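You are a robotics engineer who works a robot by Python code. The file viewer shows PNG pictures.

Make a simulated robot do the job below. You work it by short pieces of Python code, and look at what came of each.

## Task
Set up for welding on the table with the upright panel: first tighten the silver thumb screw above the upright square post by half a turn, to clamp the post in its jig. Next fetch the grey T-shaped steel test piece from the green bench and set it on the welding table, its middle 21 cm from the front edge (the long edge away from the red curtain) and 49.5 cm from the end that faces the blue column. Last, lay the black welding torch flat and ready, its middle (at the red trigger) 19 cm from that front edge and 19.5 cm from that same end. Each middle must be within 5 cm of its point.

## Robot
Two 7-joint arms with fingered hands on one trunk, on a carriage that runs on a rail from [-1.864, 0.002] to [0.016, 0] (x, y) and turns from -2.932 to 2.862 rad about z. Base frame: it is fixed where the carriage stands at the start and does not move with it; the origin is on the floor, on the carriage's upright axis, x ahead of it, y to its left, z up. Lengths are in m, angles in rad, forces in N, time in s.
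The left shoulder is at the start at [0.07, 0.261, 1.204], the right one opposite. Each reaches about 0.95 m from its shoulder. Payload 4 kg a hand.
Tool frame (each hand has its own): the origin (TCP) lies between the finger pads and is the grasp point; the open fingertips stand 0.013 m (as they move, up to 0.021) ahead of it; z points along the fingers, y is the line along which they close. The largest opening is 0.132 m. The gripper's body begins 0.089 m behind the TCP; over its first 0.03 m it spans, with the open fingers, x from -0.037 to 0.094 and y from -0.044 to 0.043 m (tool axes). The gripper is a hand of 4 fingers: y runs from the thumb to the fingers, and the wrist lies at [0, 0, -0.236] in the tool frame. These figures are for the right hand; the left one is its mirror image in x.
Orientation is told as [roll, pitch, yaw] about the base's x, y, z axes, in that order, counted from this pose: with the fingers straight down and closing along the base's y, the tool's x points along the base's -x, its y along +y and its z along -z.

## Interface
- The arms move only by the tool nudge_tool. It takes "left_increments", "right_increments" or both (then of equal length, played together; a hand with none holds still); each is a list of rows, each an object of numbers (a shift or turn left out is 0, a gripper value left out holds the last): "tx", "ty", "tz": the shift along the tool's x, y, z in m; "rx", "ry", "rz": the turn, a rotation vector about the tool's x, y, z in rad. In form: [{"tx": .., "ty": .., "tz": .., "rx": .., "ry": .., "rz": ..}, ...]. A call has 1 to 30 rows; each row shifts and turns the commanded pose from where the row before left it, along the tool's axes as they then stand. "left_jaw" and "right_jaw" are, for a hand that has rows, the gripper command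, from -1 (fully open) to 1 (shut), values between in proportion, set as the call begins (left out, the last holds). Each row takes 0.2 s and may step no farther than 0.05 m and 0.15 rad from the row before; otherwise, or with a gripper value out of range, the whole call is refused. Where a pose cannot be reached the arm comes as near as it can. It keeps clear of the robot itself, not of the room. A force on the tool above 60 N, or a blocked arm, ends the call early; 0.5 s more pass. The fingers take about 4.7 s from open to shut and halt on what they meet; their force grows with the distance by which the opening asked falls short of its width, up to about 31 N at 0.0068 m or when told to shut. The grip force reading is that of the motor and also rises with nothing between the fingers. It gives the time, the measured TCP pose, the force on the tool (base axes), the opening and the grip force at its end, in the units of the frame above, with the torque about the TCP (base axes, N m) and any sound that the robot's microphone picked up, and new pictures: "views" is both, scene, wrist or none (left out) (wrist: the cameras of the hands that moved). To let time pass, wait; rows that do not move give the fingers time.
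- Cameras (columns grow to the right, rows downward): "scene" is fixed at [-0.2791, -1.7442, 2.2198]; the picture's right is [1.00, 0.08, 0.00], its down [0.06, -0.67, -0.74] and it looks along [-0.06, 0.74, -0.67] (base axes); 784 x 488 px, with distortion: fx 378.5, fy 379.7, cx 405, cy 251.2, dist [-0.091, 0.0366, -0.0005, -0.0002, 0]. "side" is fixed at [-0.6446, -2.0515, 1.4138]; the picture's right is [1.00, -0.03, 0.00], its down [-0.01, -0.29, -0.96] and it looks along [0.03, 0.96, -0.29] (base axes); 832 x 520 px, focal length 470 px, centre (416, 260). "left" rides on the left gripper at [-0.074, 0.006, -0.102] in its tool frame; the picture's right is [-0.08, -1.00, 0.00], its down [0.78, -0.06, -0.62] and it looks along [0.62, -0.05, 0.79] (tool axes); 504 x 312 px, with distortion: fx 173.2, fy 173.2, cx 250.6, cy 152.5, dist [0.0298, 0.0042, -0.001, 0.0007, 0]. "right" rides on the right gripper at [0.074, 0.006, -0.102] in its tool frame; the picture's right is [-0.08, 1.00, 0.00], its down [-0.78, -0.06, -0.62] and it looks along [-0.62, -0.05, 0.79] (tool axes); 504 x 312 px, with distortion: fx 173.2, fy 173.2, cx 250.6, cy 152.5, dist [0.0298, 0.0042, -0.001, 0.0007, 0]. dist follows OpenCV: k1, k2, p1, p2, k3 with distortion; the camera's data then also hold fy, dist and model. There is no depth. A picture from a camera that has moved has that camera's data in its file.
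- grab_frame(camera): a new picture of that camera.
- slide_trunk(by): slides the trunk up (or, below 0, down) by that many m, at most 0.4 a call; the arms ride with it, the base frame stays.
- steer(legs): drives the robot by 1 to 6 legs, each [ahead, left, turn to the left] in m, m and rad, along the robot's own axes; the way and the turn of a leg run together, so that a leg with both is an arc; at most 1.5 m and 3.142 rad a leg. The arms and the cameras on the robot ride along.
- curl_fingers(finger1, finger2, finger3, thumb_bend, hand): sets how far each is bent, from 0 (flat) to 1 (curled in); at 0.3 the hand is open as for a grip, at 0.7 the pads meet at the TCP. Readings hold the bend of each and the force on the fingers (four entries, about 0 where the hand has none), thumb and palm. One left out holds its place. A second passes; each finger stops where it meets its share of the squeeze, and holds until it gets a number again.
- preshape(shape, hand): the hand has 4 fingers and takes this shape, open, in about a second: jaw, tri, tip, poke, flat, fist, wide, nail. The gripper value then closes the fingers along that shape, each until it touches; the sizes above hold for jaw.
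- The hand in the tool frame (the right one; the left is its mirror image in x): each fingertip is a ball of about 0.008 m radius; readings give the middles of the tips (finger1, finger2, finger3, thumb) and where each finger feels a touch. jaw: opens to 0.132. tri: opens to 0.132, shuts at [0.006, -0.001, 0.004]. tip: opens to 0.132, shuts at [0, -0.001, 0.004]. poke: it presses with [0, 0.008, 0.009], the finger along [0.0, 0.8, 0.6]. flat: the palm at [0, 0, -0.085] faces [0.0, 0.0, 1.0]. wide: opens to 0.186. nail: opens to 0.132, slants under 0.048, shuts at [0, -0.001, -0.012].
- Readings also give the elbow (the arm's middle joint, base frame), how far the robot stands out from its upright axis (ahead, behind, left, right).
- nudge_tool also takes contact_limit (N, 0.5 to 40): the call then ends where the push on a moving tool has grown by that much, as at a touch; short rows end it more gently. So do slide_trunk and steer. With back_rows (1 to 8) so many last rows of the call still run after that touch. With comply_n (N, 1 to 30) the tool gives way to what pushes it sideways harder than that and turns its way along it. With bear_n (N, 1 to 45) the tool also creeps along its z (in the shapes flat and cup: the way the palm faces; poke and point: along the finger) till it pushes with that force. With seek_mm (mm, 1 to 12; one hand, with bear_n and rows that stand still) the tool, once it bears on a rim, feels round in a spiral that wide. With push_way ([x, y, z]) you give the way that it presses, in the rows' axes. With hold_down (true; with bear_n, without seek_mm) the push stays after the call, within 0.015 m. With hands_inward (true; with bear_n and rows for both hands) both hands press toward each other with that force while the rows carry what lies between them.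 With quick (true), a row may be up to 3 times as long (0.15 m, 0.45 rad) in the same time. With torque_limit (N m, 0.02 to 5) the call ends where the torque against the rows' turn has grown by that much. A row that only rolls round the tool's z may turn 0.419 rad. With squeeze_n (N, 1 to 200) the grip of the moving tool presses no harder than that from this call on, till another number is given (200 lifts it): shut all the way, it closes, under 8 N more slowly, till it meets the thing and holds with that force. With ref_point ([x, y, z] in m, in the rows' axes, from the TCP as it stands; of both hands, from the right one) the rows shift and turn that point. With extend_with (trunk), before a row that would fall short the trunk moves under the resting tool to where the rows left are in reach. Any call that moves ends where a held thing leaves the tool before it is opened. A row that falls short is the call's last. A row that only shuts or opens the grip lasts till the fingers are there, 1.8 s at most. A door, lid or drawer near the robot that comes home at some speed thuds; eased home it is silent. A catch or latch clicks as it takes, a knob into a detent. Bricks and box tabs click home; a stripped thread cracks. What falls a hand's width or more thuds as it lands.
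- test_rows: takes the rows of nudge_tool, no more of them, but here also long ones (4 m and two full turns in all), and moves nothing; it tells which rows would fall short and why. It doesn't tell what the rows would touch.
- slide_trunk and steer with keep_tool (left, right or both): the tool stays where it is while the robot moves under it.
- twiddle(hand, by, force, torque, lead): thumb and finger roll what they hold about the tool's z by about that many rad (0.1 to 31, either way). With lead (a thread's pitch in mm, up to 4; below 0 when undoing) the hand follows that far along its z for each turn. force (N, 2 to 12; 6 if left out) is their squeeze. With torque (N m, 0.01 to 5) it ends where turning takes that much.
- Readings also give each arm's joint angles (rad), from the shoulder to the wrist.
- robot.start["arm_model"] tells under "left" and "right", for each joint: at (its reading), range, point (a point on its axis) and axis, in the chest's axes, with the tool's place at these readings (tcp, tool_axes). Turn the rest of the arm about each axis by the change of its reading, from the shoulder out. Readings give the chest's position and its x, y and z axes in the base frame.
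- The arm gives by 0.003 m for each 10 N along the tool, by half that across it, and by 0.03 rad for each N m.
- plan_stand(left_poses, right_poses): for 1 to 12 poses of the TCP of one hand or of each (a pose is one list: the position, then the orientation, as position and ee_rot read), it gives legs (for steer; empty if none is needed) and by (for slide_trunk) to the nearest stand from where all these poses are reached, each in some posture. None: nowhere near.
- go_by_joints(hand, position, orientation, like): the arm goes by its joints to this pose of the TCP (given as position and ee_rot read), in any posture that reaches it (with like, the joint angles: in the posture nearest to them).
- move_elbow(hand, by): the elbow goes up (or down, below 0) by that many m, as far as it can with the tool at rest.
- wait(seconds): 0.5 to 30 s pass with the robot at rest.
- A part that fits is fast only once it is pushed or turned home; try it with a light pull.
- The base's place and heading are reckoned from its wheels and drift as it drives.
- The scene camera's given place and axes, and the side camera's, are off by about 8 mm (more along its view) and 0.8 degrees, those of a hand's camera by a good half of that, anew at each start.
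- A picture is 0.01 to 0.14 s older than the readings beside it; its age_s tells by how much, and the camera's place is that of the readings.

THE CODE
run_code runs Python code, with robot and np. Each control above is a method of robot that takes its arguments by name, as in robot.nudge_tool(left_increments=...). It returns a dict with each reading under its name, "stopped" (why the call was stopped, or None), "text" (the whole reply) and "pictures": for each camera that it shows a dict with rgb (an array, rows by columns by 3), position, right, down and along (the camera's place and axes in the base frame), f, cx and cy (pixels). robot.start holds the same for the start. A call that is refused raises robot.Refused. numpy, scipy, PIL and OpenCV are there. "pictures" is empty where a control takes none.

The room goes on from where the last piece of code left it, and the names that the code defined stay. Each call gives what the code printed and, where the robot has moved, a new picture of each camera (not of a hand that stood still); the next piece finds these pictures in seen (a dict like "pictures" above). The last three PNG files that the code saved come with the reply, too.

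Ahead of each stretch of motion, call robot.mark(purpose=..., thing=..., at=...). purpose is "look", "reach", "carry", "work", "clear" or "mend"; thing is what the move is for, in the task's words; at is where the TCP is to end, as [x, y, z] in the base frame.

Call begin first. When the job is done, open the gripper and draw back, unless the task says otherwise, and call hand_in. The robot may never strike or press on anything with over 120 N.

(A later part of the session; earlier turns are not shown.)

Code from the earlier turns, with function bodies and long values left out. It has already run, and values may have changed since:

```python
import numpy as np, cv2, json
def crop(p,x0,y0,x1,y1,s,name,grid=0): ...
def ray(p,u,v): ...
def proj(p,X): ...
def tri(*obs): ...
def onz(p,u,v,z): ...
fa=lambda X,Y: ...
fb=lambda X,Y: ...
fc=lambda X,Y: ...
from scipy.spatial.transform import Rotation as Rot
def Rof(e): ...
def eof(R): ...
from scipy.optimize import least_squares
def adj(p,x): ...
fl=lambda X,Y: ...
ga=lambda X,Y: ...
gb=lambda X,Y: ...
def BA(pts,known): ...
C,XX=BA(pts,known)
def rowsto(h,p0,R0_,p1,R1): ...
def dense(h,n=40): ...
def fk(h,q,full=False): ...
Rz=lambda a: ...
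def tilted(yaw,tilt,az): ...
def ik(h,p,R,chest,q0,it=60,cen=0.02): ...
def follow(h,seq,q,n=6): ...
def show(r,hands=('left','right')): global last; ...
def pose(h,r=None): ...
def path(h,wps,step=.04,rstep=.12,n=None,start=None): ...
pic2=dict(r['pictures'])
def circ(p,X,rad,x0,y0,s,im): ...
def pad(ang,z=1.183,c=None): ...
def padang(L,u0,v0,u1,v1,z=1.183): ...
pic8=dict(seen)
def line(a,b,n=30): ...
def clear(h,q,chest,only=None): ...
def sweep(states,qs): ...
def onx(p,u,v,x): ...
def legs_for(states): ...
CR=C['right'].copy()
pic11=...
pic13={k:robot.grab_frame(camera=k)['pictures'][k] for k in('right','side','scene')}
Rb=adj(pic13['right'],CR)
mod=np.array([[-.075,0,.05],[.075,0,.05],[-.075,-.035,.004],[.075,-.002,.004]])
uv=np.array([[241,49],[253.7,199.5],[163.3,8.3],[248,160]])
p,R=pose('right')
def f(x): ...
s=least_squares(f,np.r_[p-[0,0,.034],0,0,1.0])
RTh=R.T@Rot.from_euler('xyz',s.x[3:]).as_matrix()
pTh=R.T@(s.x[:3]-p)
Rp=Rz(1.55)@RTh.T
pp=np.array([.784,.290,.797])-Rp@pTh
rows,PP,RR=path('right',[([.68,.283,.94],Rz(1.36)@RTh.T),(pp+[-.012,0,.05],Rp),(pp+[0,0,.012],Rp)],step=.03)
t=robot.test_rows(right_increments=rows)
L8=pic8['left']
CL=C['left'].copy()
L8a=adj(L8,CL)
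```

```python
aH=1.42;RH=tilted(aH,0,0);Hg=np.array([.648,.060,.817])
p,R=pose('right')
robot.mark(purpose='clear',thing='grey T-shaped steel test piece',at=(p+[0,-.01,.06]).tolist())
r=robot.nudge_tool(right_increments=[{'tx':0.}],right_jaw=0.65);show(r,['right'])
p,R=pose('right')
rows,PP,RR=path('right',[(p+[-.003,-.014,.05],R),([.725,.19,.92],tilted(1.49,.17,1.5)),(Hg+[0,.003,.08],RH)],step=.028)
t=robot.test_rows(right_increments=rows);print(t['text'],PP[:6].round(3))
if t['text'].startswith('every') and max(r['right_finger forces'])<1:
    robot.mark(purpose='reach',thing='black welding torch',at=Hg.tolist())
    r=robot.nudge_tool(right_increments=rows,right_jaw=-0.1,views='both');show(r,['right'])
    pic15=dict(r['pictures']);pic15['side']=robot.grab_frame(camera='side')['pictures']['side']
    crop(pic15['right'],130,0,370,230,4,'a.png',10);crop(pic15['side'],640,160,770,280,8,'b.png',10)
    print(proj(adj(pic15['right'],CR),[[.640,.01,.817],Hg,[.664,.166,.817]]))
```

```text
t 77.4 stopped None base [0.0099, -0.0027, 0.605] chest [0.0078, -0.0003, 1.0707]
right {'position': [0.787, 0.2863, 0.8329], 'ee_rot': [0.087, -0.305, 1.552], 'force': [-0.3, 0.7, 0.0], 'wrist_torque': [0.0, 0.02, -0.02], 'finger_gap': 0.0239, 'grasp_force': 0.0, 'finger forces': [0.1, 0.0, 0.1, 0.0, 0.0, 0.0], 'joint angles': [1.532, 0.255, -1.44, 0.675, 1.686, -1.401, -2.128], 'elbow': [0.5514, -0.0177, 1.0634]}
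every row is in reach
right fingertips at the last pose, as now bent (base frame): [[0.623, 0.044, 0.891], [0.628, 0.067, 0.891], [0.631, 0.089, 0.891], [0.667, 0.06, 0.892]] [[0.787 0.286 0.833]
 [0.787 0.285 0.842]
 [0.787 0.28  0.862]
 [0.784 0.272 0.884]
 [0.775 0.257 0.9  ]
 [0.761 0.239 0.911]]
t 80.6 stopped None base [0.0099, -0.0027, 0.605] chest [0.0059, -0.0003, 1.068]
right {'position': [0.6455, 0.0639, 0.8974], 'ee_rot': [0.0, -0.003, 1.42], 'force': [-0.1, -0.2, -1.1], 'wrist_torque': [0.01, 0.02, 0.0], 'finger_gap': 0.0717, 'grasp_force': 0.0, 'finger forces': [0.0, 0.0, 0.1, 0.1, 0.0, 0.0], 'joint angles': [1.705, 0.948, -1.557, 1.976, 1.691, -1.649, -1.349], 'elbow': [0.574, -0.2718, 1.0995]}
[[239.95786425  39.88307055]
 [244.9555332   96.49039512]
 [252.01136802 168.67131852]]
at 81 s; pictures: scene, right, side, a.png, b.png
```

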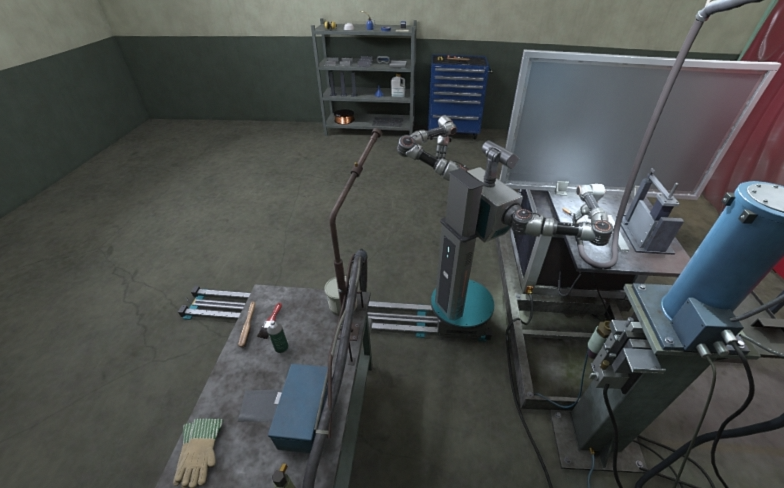

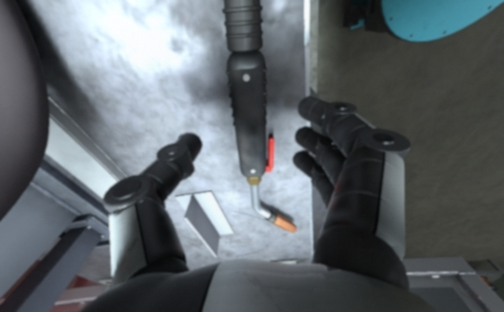

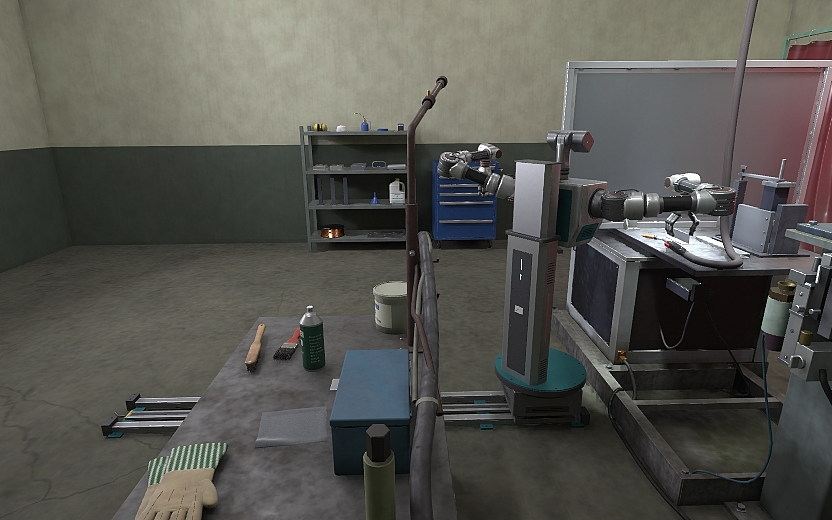

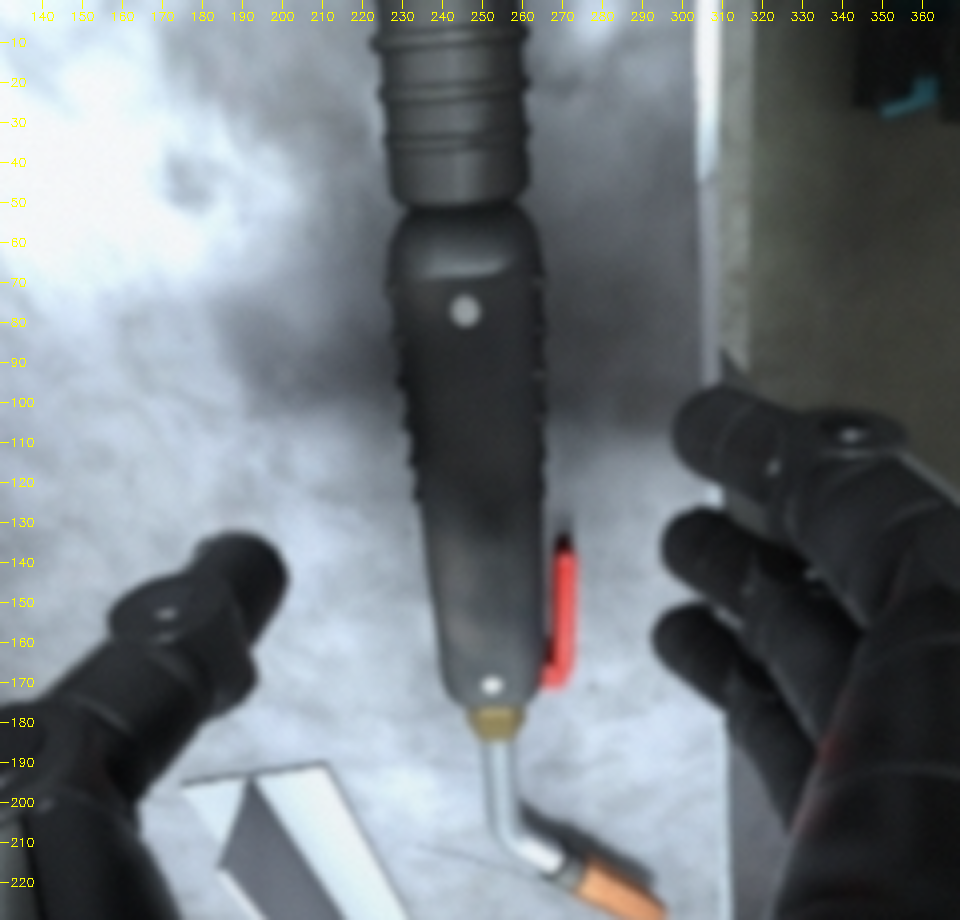

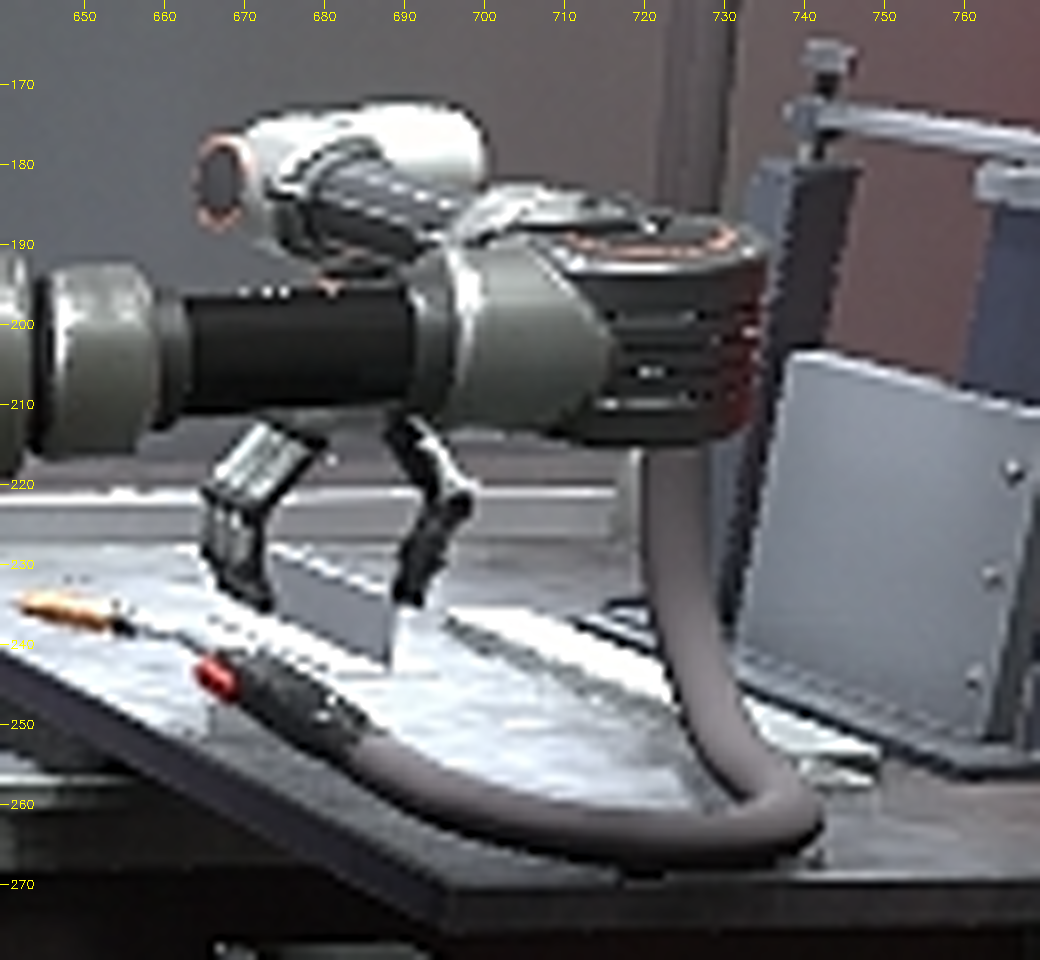

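```python
Rc_=adj(pic15['right'],CR)
print('rivet front',tri((Rc_,252.5,170.5),(Rb,95.5,55.3)),'nut',tri((Rc_,253.5,179.5),(Rb,124,69)))
for n,(u,v,z) in dict(rivr=(245.7,77,.831),rivf=(252.5,170.5,.831),rear=(245,51,.822),l=(230,100,.817),r=(265.5,100,.817),tr=(270.5,137,.823),tf=(268,171,.823),noz=(294,229,.815),T1=(174.5,195.7,.803),T2=(211,190.5,.803),e1=(305.5,20,.799),e2=(311,200,.799)).items(): print(n,onz(Rc_,u,v,z))
```

```text
rivet front (array([0.6609, 0.1546, 0.8332]), [0.0001, 0.0001]) nut (array([0.6651, 0.1839, 0.8205]), [0.0013, 0.0013])
rivr [0.6412 0.0375 0.831 ]
rivf [0.6612 0.1565 0.831 ]
rear [0.6374 0.0185 0.822 ]
l [0.6649 0.0601 0.817 ]
r [0.6271 0.0688 0.817 ]
tr [0.629  0.1135 0.823 ]
tf [0.6415 0.1699 0.823 ]
noz [0.6172 0.3544 0.815 ]
T1 [0.8182 0.2134 0.803 ]
T2 [0.749  0.2146 0.803 ]
e1 [0.579  0.0108 0.799 ]
e2 [0.5773 0.2858 0.799 ]
at 81 s; pictures: none, as the robot has not moved
```

```python
aH=1.405;RH=tilted(aH,0,0);Hg=np.array([.646,.065,.818])
rows,PP,RR=path('right',[(Hg,RH)],step=.02)
robot.mark(purpose='reach',thing='black welding torch',at=Hg.tolist())
r=robot.nudge_tool(right_increments=rows,right_jaw=0.17);show(r,['right'])
if not r['stopped'] and max(r['right_finger forces'])<1.5:
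    r=robot.nudge_tool(right_increments=[{'tx':0.}],right_jaw=1,views='both');show(r,['right']);print(r['right_fingertips'],r.get('right_touch'))
    r16=r;pic16=dict(r['pictures'])
    crop(pic16['right'],130,30,370,260,4,'a.png',10)
```

```text
t 82.2 stopped None base [0.0099, -0.0027, 0.605] chest [0.006, -0.0002, 1.0681]
right {'position': [0.6482, 0.0651, 0.8178], 'ee_rot': [-0.003, 0.003, 1.403], 'force': [0.2, -0.5, 0.0], 'wrist_torque': [0.01, 0.02, 0.0], 'finger_gap': 0.0546, 'grasp_force': 0.0, 'finger forces': [0.1, 0.0, 0.0, 0.0, 0.1, 0.1], 'joint angles': [1.566, 0.951, -1.609, 1.984, 1.55, -1.536, -1.333], 'elbow': [0.5741, -0.2708, 1.069]}
t 83.9 stopped None base [0.0099, -0.0027, 0.605] chest [0.0061, -0.0002, 1.0681]
right {'position': [0.6482, 0.0651, 0.8176], 'ee_rot': [-0.001, 0.001, 1.403], 'force': [0.7, -0.5, 0.2], 'wrist_torque': [-0.02, 0.08, 0.0], 'finger_gap': 0.0329, 'grasp_force': 30.9, 'finger forces': [9.6, 10.0, 9.3, 0.0, 29.0, 0.0], 'joint angles': [1.566, 0.951, -1.609, 1.984, 1.552, -1.536, -1.335], 'elbow': [0.5741, -0.2708, 1.069]}
[[0.0229, 0.023, 0.0047], [0.0002, 0.025, 0.0048], [-0.0232, 0.0256, 0.0043], [0.0002, -0.0242, 0.0026]] [[0.023, 0.0182, 0.0041], [-0.0002, 0.0199, 0.005], [-0.0227, 0.0189, 0.0052], [-0.0005, -0.0176, 0.0028]]
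at 84 s; pictures: scene, right, side, a.png
```

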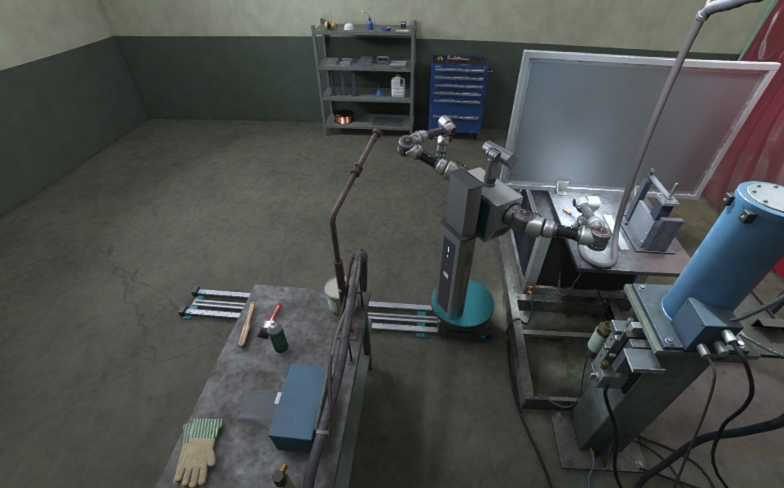

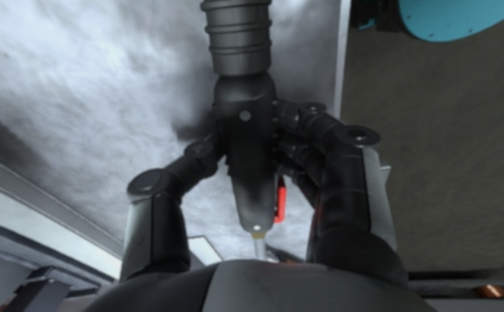

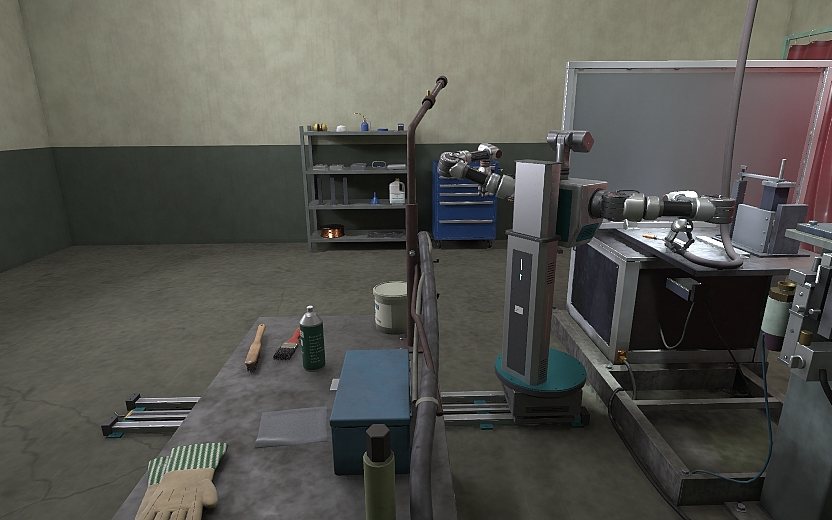

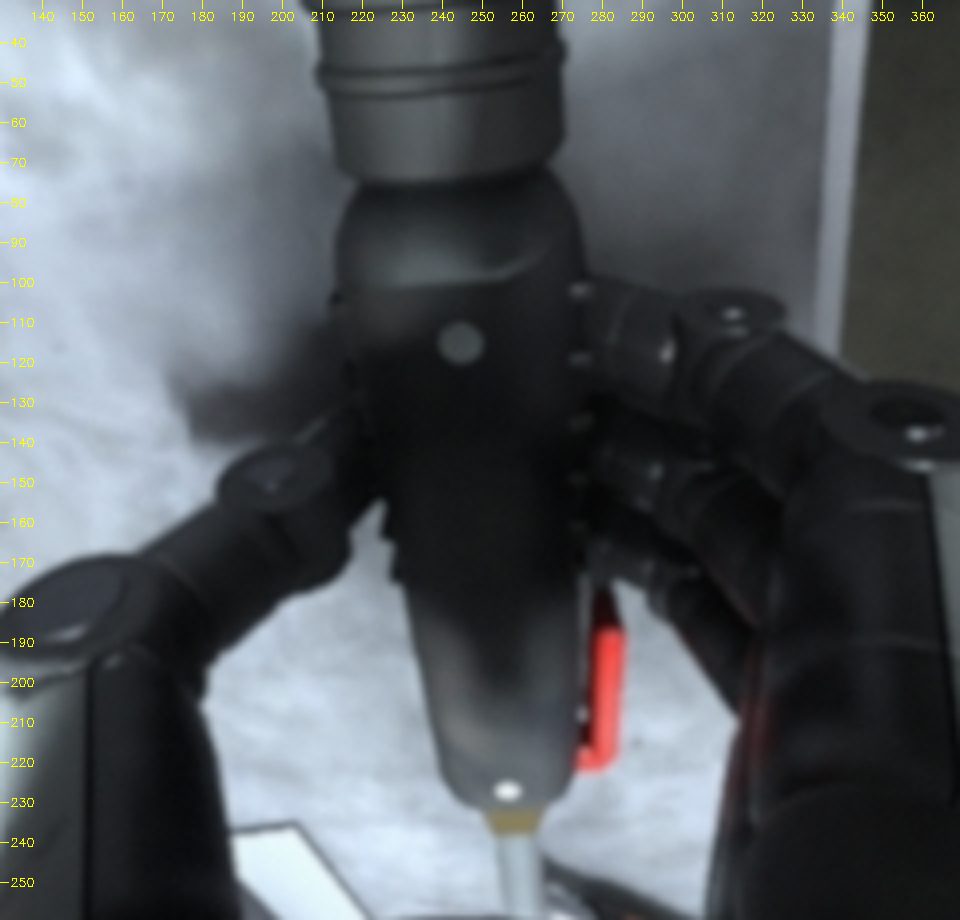

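```python
Hp=np.array([.775,-.090,.818])
robot.mark(purpose='carry',thing='black welding torch',at=Hp.tolist())
p,R=pose('right')
rows,PP,RR=path('right',[(p+[.003,-.006,.025],R),([.70,-.02,.853],tilted(1.46,0,0))],step=.015)
r=robot.nudge_tool(right_increments=rows,views='both');show(r,['right'])
pic17=dict(r['pictures']);pic17['side']=robot.grab_frame(camera='side')['pictures']['side']
crop(pic17['side'],640,160,800,300,7,'b.png',10);crop(pic17['scene'],550,150,680,300,7,'c.png',10)
```

```text
t 86.9 stopped None base [0.0099, -0.0027, 0.605] chest [0.0088, 0.0002, 1.0674]
right {'position': [0.6993, -0.0217, 0.8528], 'ee_rot': [-0.004, 0.004, 1.46], 'force': [0.7, 0.9, -8.4], 'wrist_torque': [0.15, 0.12, 0.08], 'finger_gap': 0.0323, 'grasp_force': 31.2, 'finger forces': [8.8, 9.6, 9.8, 0.1, 27.8, 0.0], 'joint angles': [1.635, 1.124, -1.592, 1.936, 1.606, -1.6, -1.613], 'elbow': [0.5519, -0.3325, 1.0794]}
at 87 s; pictures: scene, right, side, b.png, c.png
```

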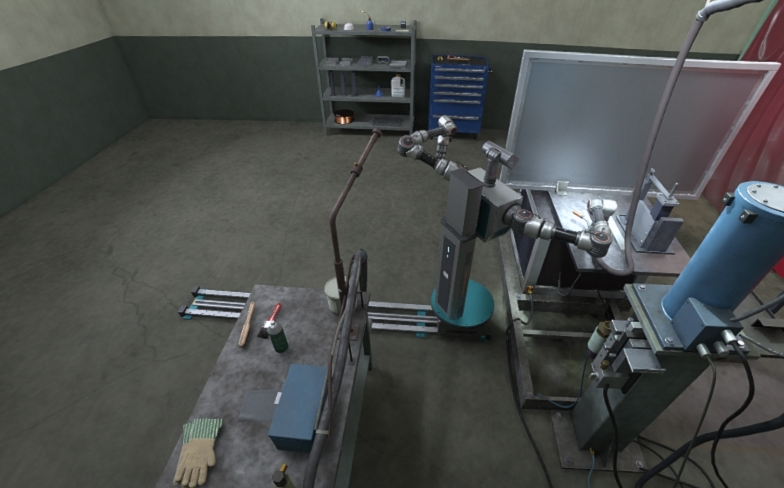

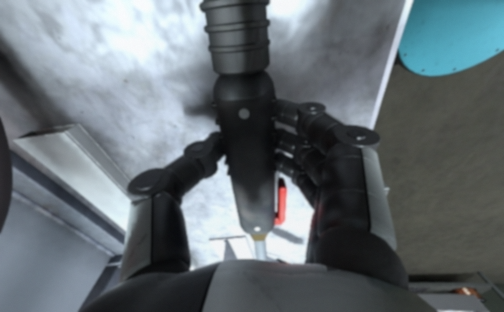

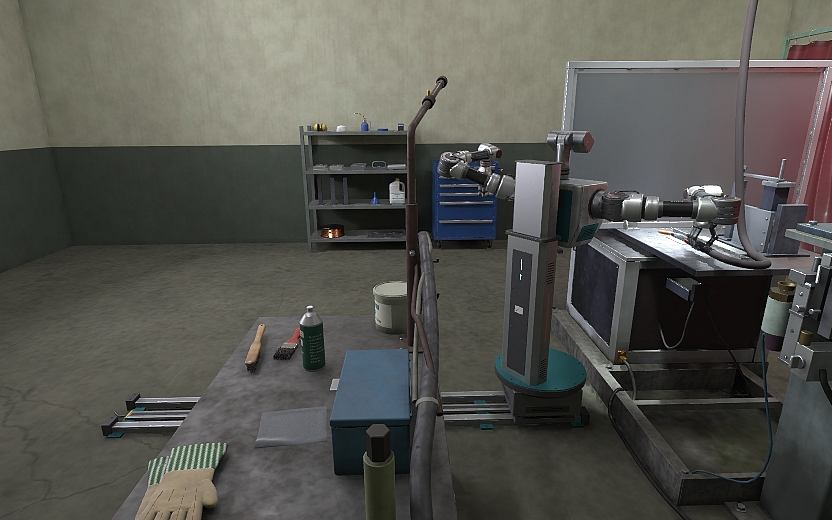

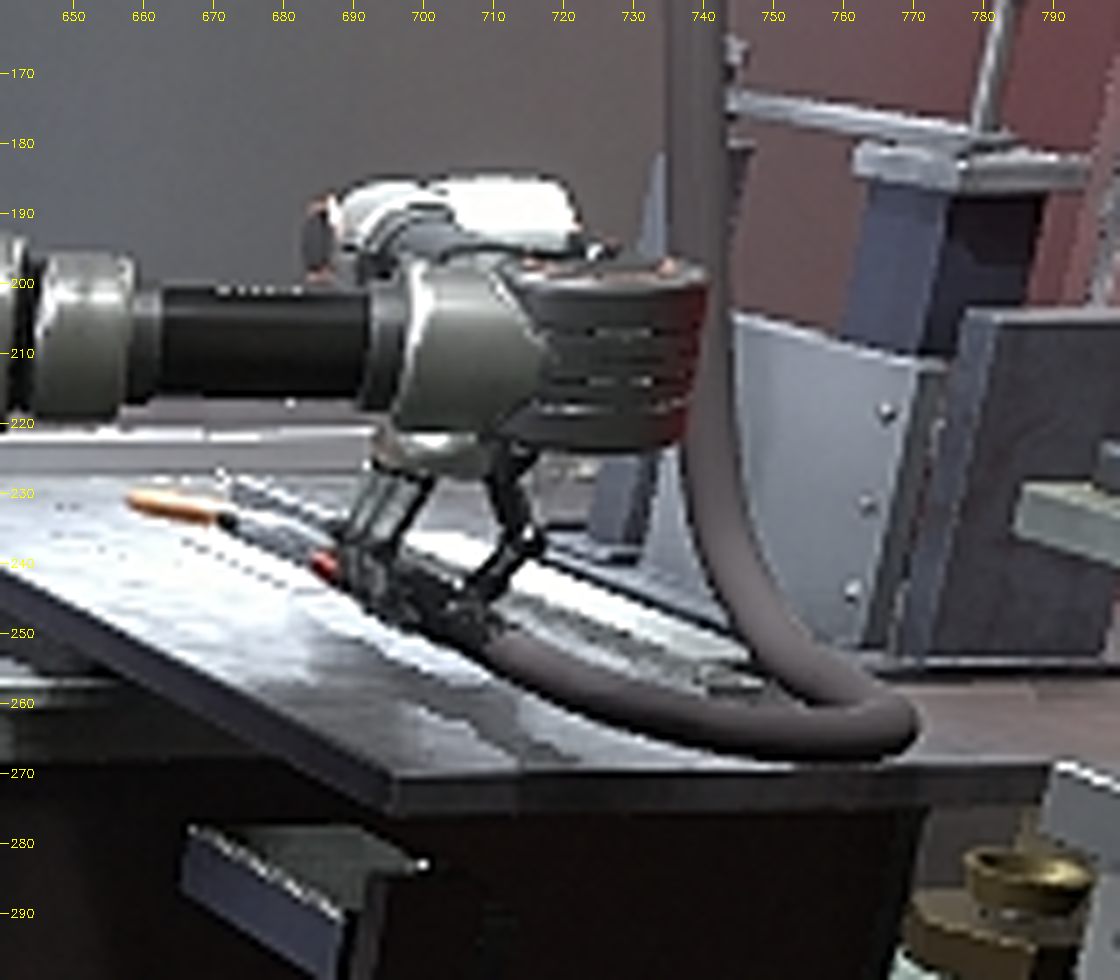

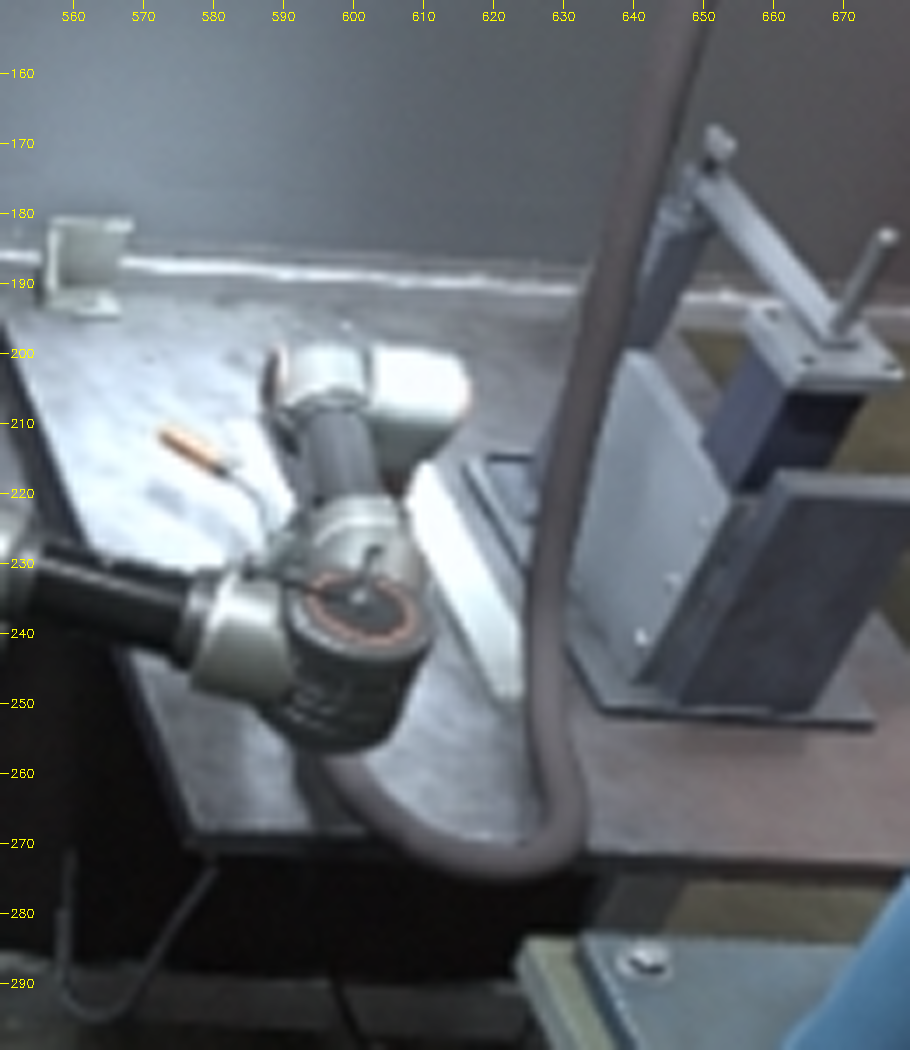

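```python
RP=tilted(1.53,0,0)
rows,PP,RR=path('right',[(Hp+[-.015,.014,.028],tilted(1.52,0,0)),(Hp+[0,0,.010],RP)],step=.017)
t=robot.test_rows(right_increments=rows);print(t['text'])
r=robot.nudge_tool(right_increments=rows);show(r,['right'])
if not r['stopped']:
    r=robot.nudge_tool(right_increments=[dict(tz=.002)]*9,contact_limit=max(3.,-r['right_force'][2]+1.5),views='both');show(r,['right'])
pic18=dict(r['pictures']);pic18['side']=robot.grab_frame(camera='side')['pictures']['side']
crop(pic18['side'],650,160,820,300,7,'b.png',10);crop(pic18['scene'],550,150,680,300,7,'c.png',10);crop(pic18['right'],130,30,370,260,4,'a.png',10)
```

```text
every row is in reach
right fingertips at the last pose, as now bent (base frame): [[0.75, -0.111, 0.823], [0.751, -0.088, 0.823], [0.751, -0.065, 0.823], [0.798, -0.09, 0.825]]
t 89.2 stopped None base [0.0099, -0.0027, 0.605] chest [0.0087, 0.0002, 1.0679]
right {'position': [0.7743, -0.0883, 0.8274], 'ee_rot': [0.002, 0.002, 1.528], 'force': [-2.0, 1.1, -7.6], 'wrist_torque': [-0.07, -0.07, 0.14], 'finger_gap': 0.0319, 'grasp_force': 31.1, 'finger forces': [9.1, 10.1, 8.8, 0.0, 27.0, 0.1], 'joint angles': [1.604, 1.166, -1.625, 1.688, 1.581, -1.548, -1.972], 'elbow': [0.5478, -0.3447, 1.0728]}
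t 91.4 stopped stopped in row 9 (right hand): the force on the tool changed by as much as was asked; the commanded pose now lies on the row's line, as far along as the tool got base [0.0099, -0.0027, 0.605] chest [0.0083, 0.0002, 1.0678]
right {'position': [0.7733, -0.0885, 0.8174], 'ee_rot': [0.002, 0.0, 1.528], 'force': [-0.7, 0.8, -5.4], 'wrist_torque': [-0.02, -0.09, 0.14], 'finger_gap': 0.0319, 'grasp_force': 31.2, 'finger forces': [9.5, 10.2, 9.3, 0.1, 28.4, 0.1], 'joint angles': [1.583, 1.164, -1.623, 1.688, 1.571, -1.529, -1.97], 'elbow': [0.5463, -0.3451, 1.0697]}
at 91 s; pictures: scene, right, side, b.png, c.png, a.png
```

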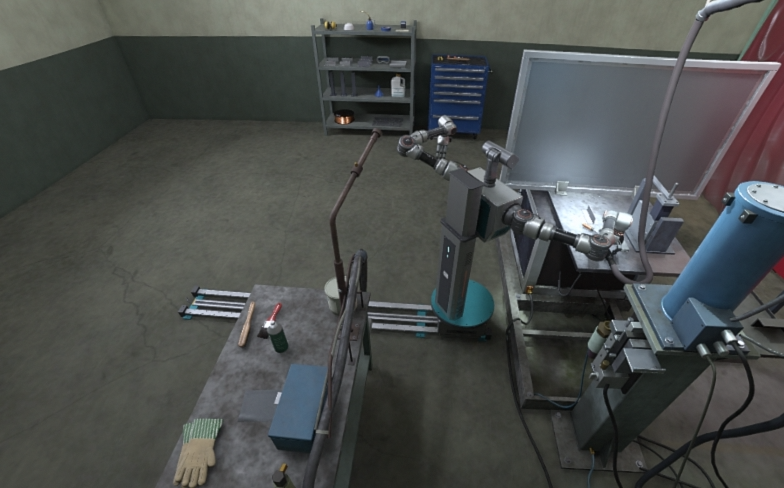

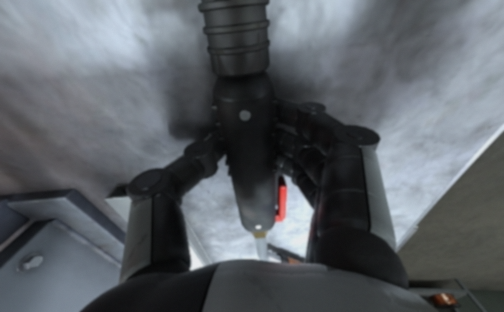

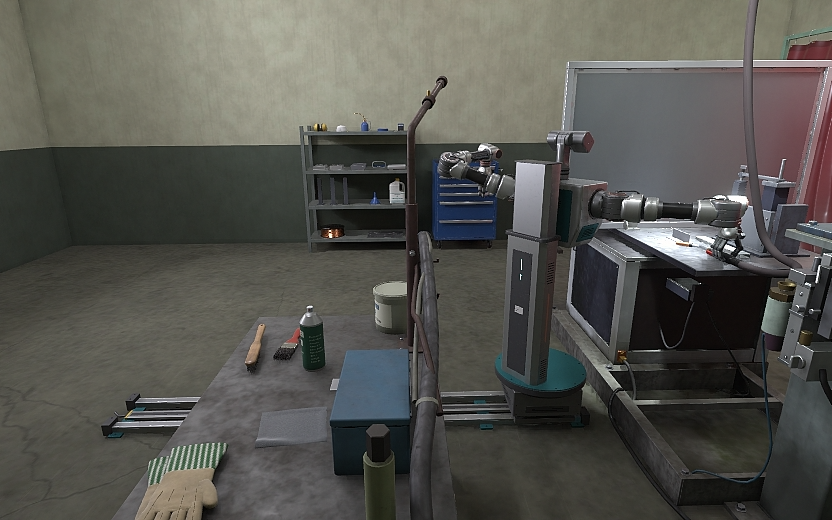

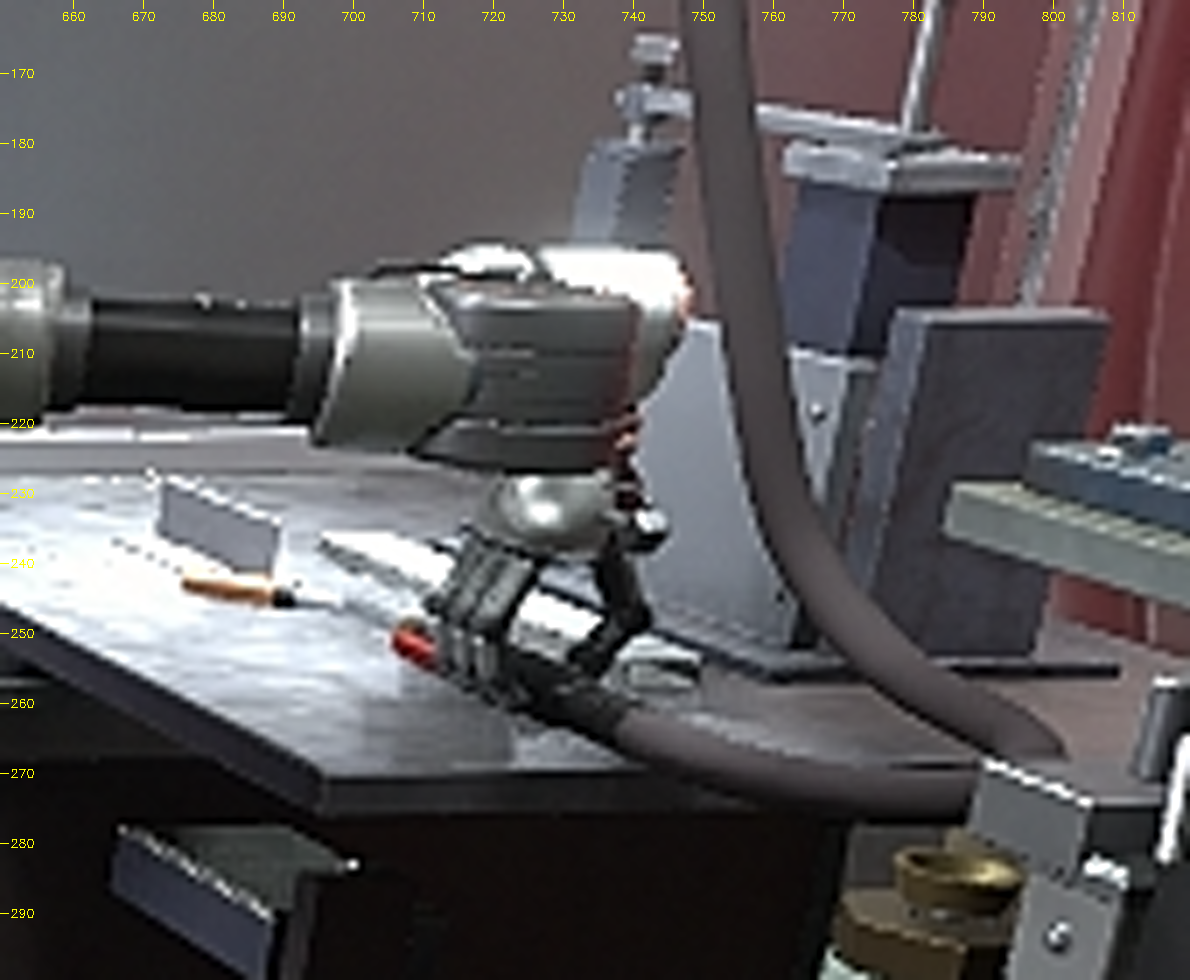

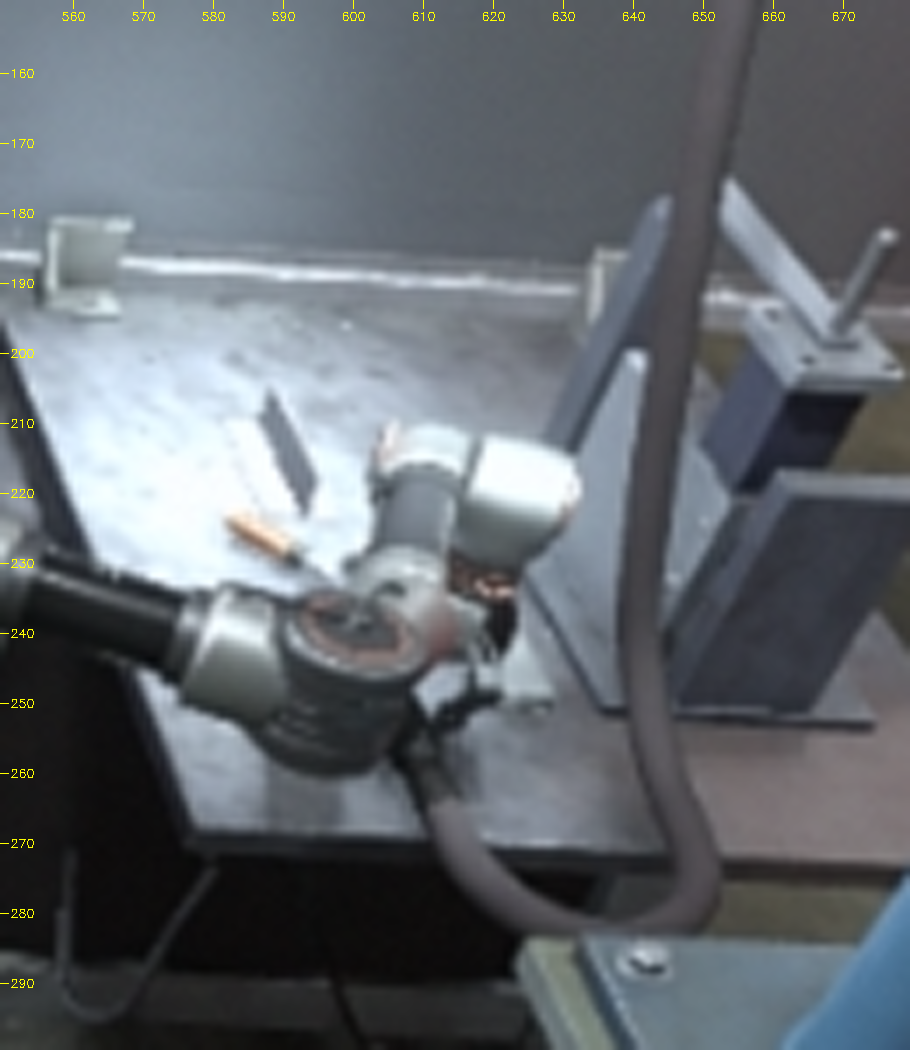

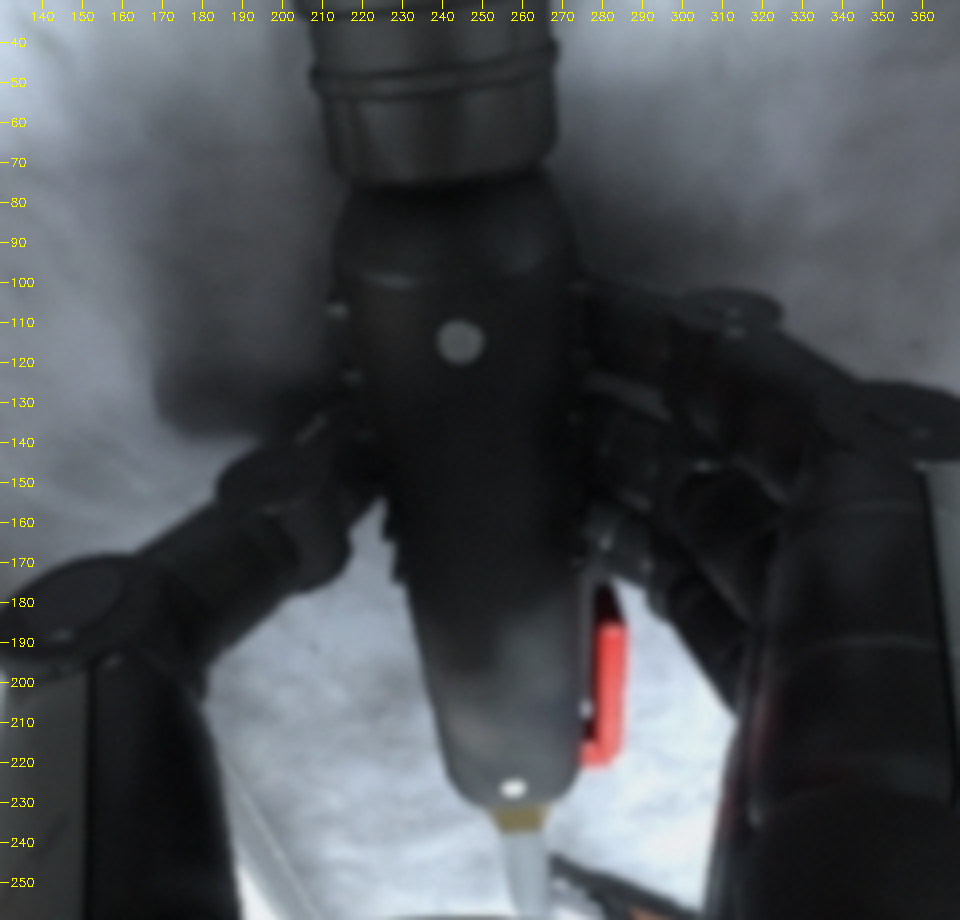

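```python
robot.mark(purpose='clear',thing='black welding torch',at=[.62,-.06,1.0])
r=robot.nudge_tool(right_increments=[{'tx':0.}],right_jaw=-0.1,views='wrist');show(r,['right'])
pic19=dict(r['pictures']);crop(pic19['right'],130,30,370,260,4,'a.png',10)
```

```text
t 93.6 stopped None base [0.0099, -0.0027, 0.605] chest [0.0078, 0.0008, 1.0682]
right {'position': [0.7738, -0.0892, 0.8185], 'ee_rot': [0.002, 0.0, 1.528], 'force': [-1.0, -0.2, -0.4], 'wrist_torque': [0.02, 0.02, 0.04], 'finger_gap': 0.0719, 'grasp_force': 0.0, 'finger forces': [0.0, 0.1, 1.0, 0.0, 0.0, 0.1], 'joint angles': [1.58, 1.164, -1.623, 1.682, 1.571, -1.527, -1.974], 'elbow': [0.5473, -0.3455, 1.0705]}
at 94 s; pictures: scene, right, side, a.png
```

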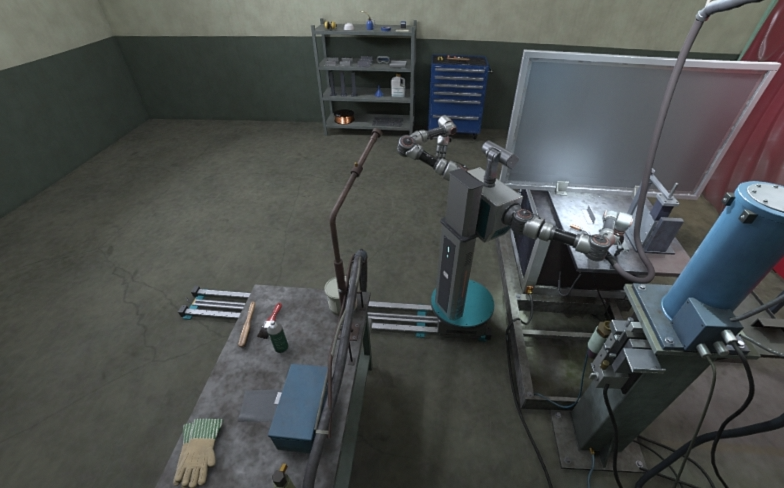

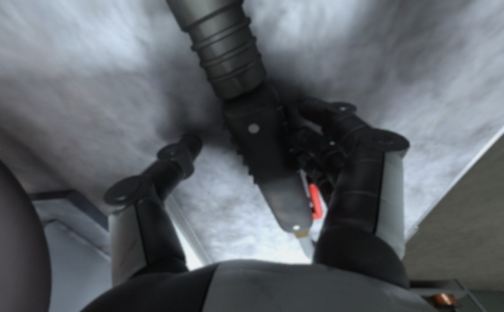

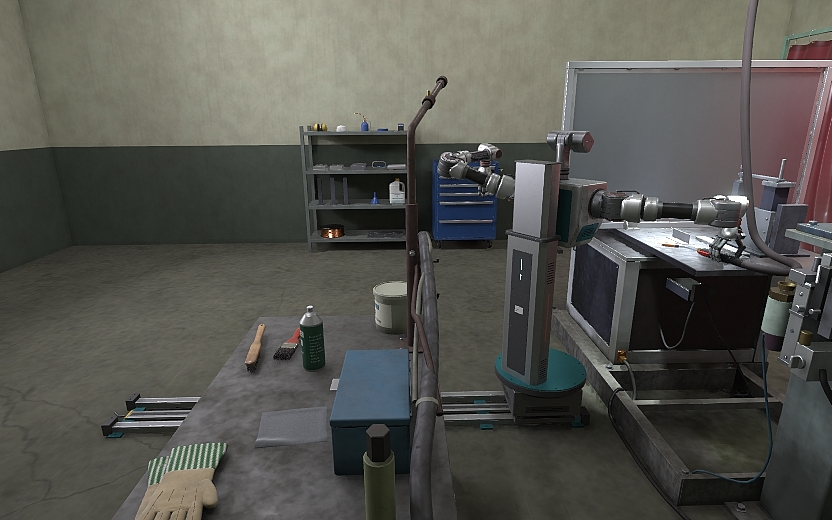

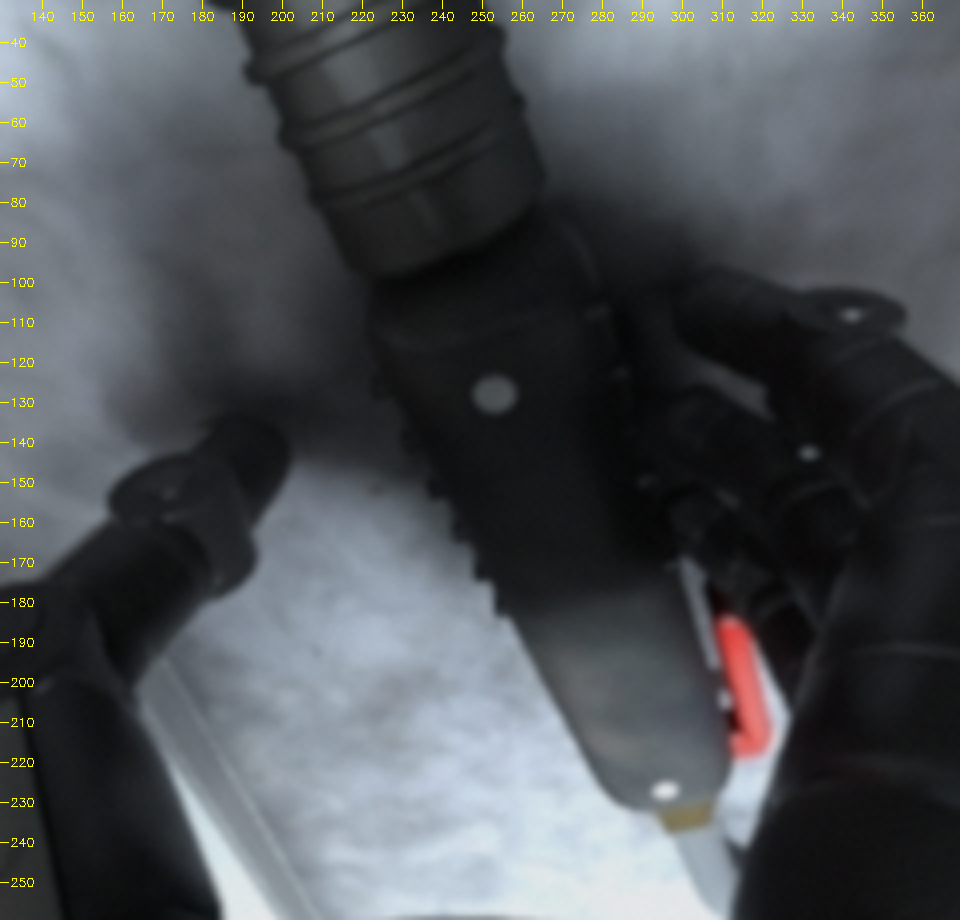

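```python
def torch(pic,rear,front,z=.833):
    c=adj(pic,CR);a=onz(c,*rear,z);b=onz(c,*front,z);yaw=np.arctan2(*(b-a)[[1,0]])
    mid=a+Rz(yaw)@[.106,.012,0];trg=a+Rz(yaw)@[.102,.023,0]
    print('rivets',a,b,'len',np.linalg.norm(b-a).round(4),'yaw',yaw.round(3),'middle',mid.round(3),'trigger',trg.round(3));return a,yaw
torch(pic15['right'],(245.7,77),(252.5,170.5));torch(pic18['right'],(244.5,115),(257.7,226.5));a19,y19=torch(pic19['right'],(253,128),(295.7,227))
pic19.update({k:seen[k] for k in('scene','side')})
crop(pic19['side'],650,120,820,300,6,'b.png',10);crop(pic19['scene'],550,130,690,300,6,'c.png',10)
```

```text
rivets [0.641 0.037 0.833] [0.6608 0.1546 0.833 ] len 0.1193 yaw 1.404 middle [0.647 0.144 0.833] trigger [0.635 0.141 0.833]
rivets [ 0.7703 -0.1166  0.833 ] [0.7737 0.0016 0.833 ] len 0.1182 yaw 1.542 middle [ 0.761 -0.01   0.833] trigger [ 0.75  -0.014  0.833]
rivets [ 0.7688 -0.1105  0.833 ] [0.7399 0.0009 0.833 ] len 0.1151 yaw 1.825 middle [ 0.731 -0.011  0.833] trigger [ 0.721 -0.018  0.833]
at 94 s; pictures: b.png, c.png
```

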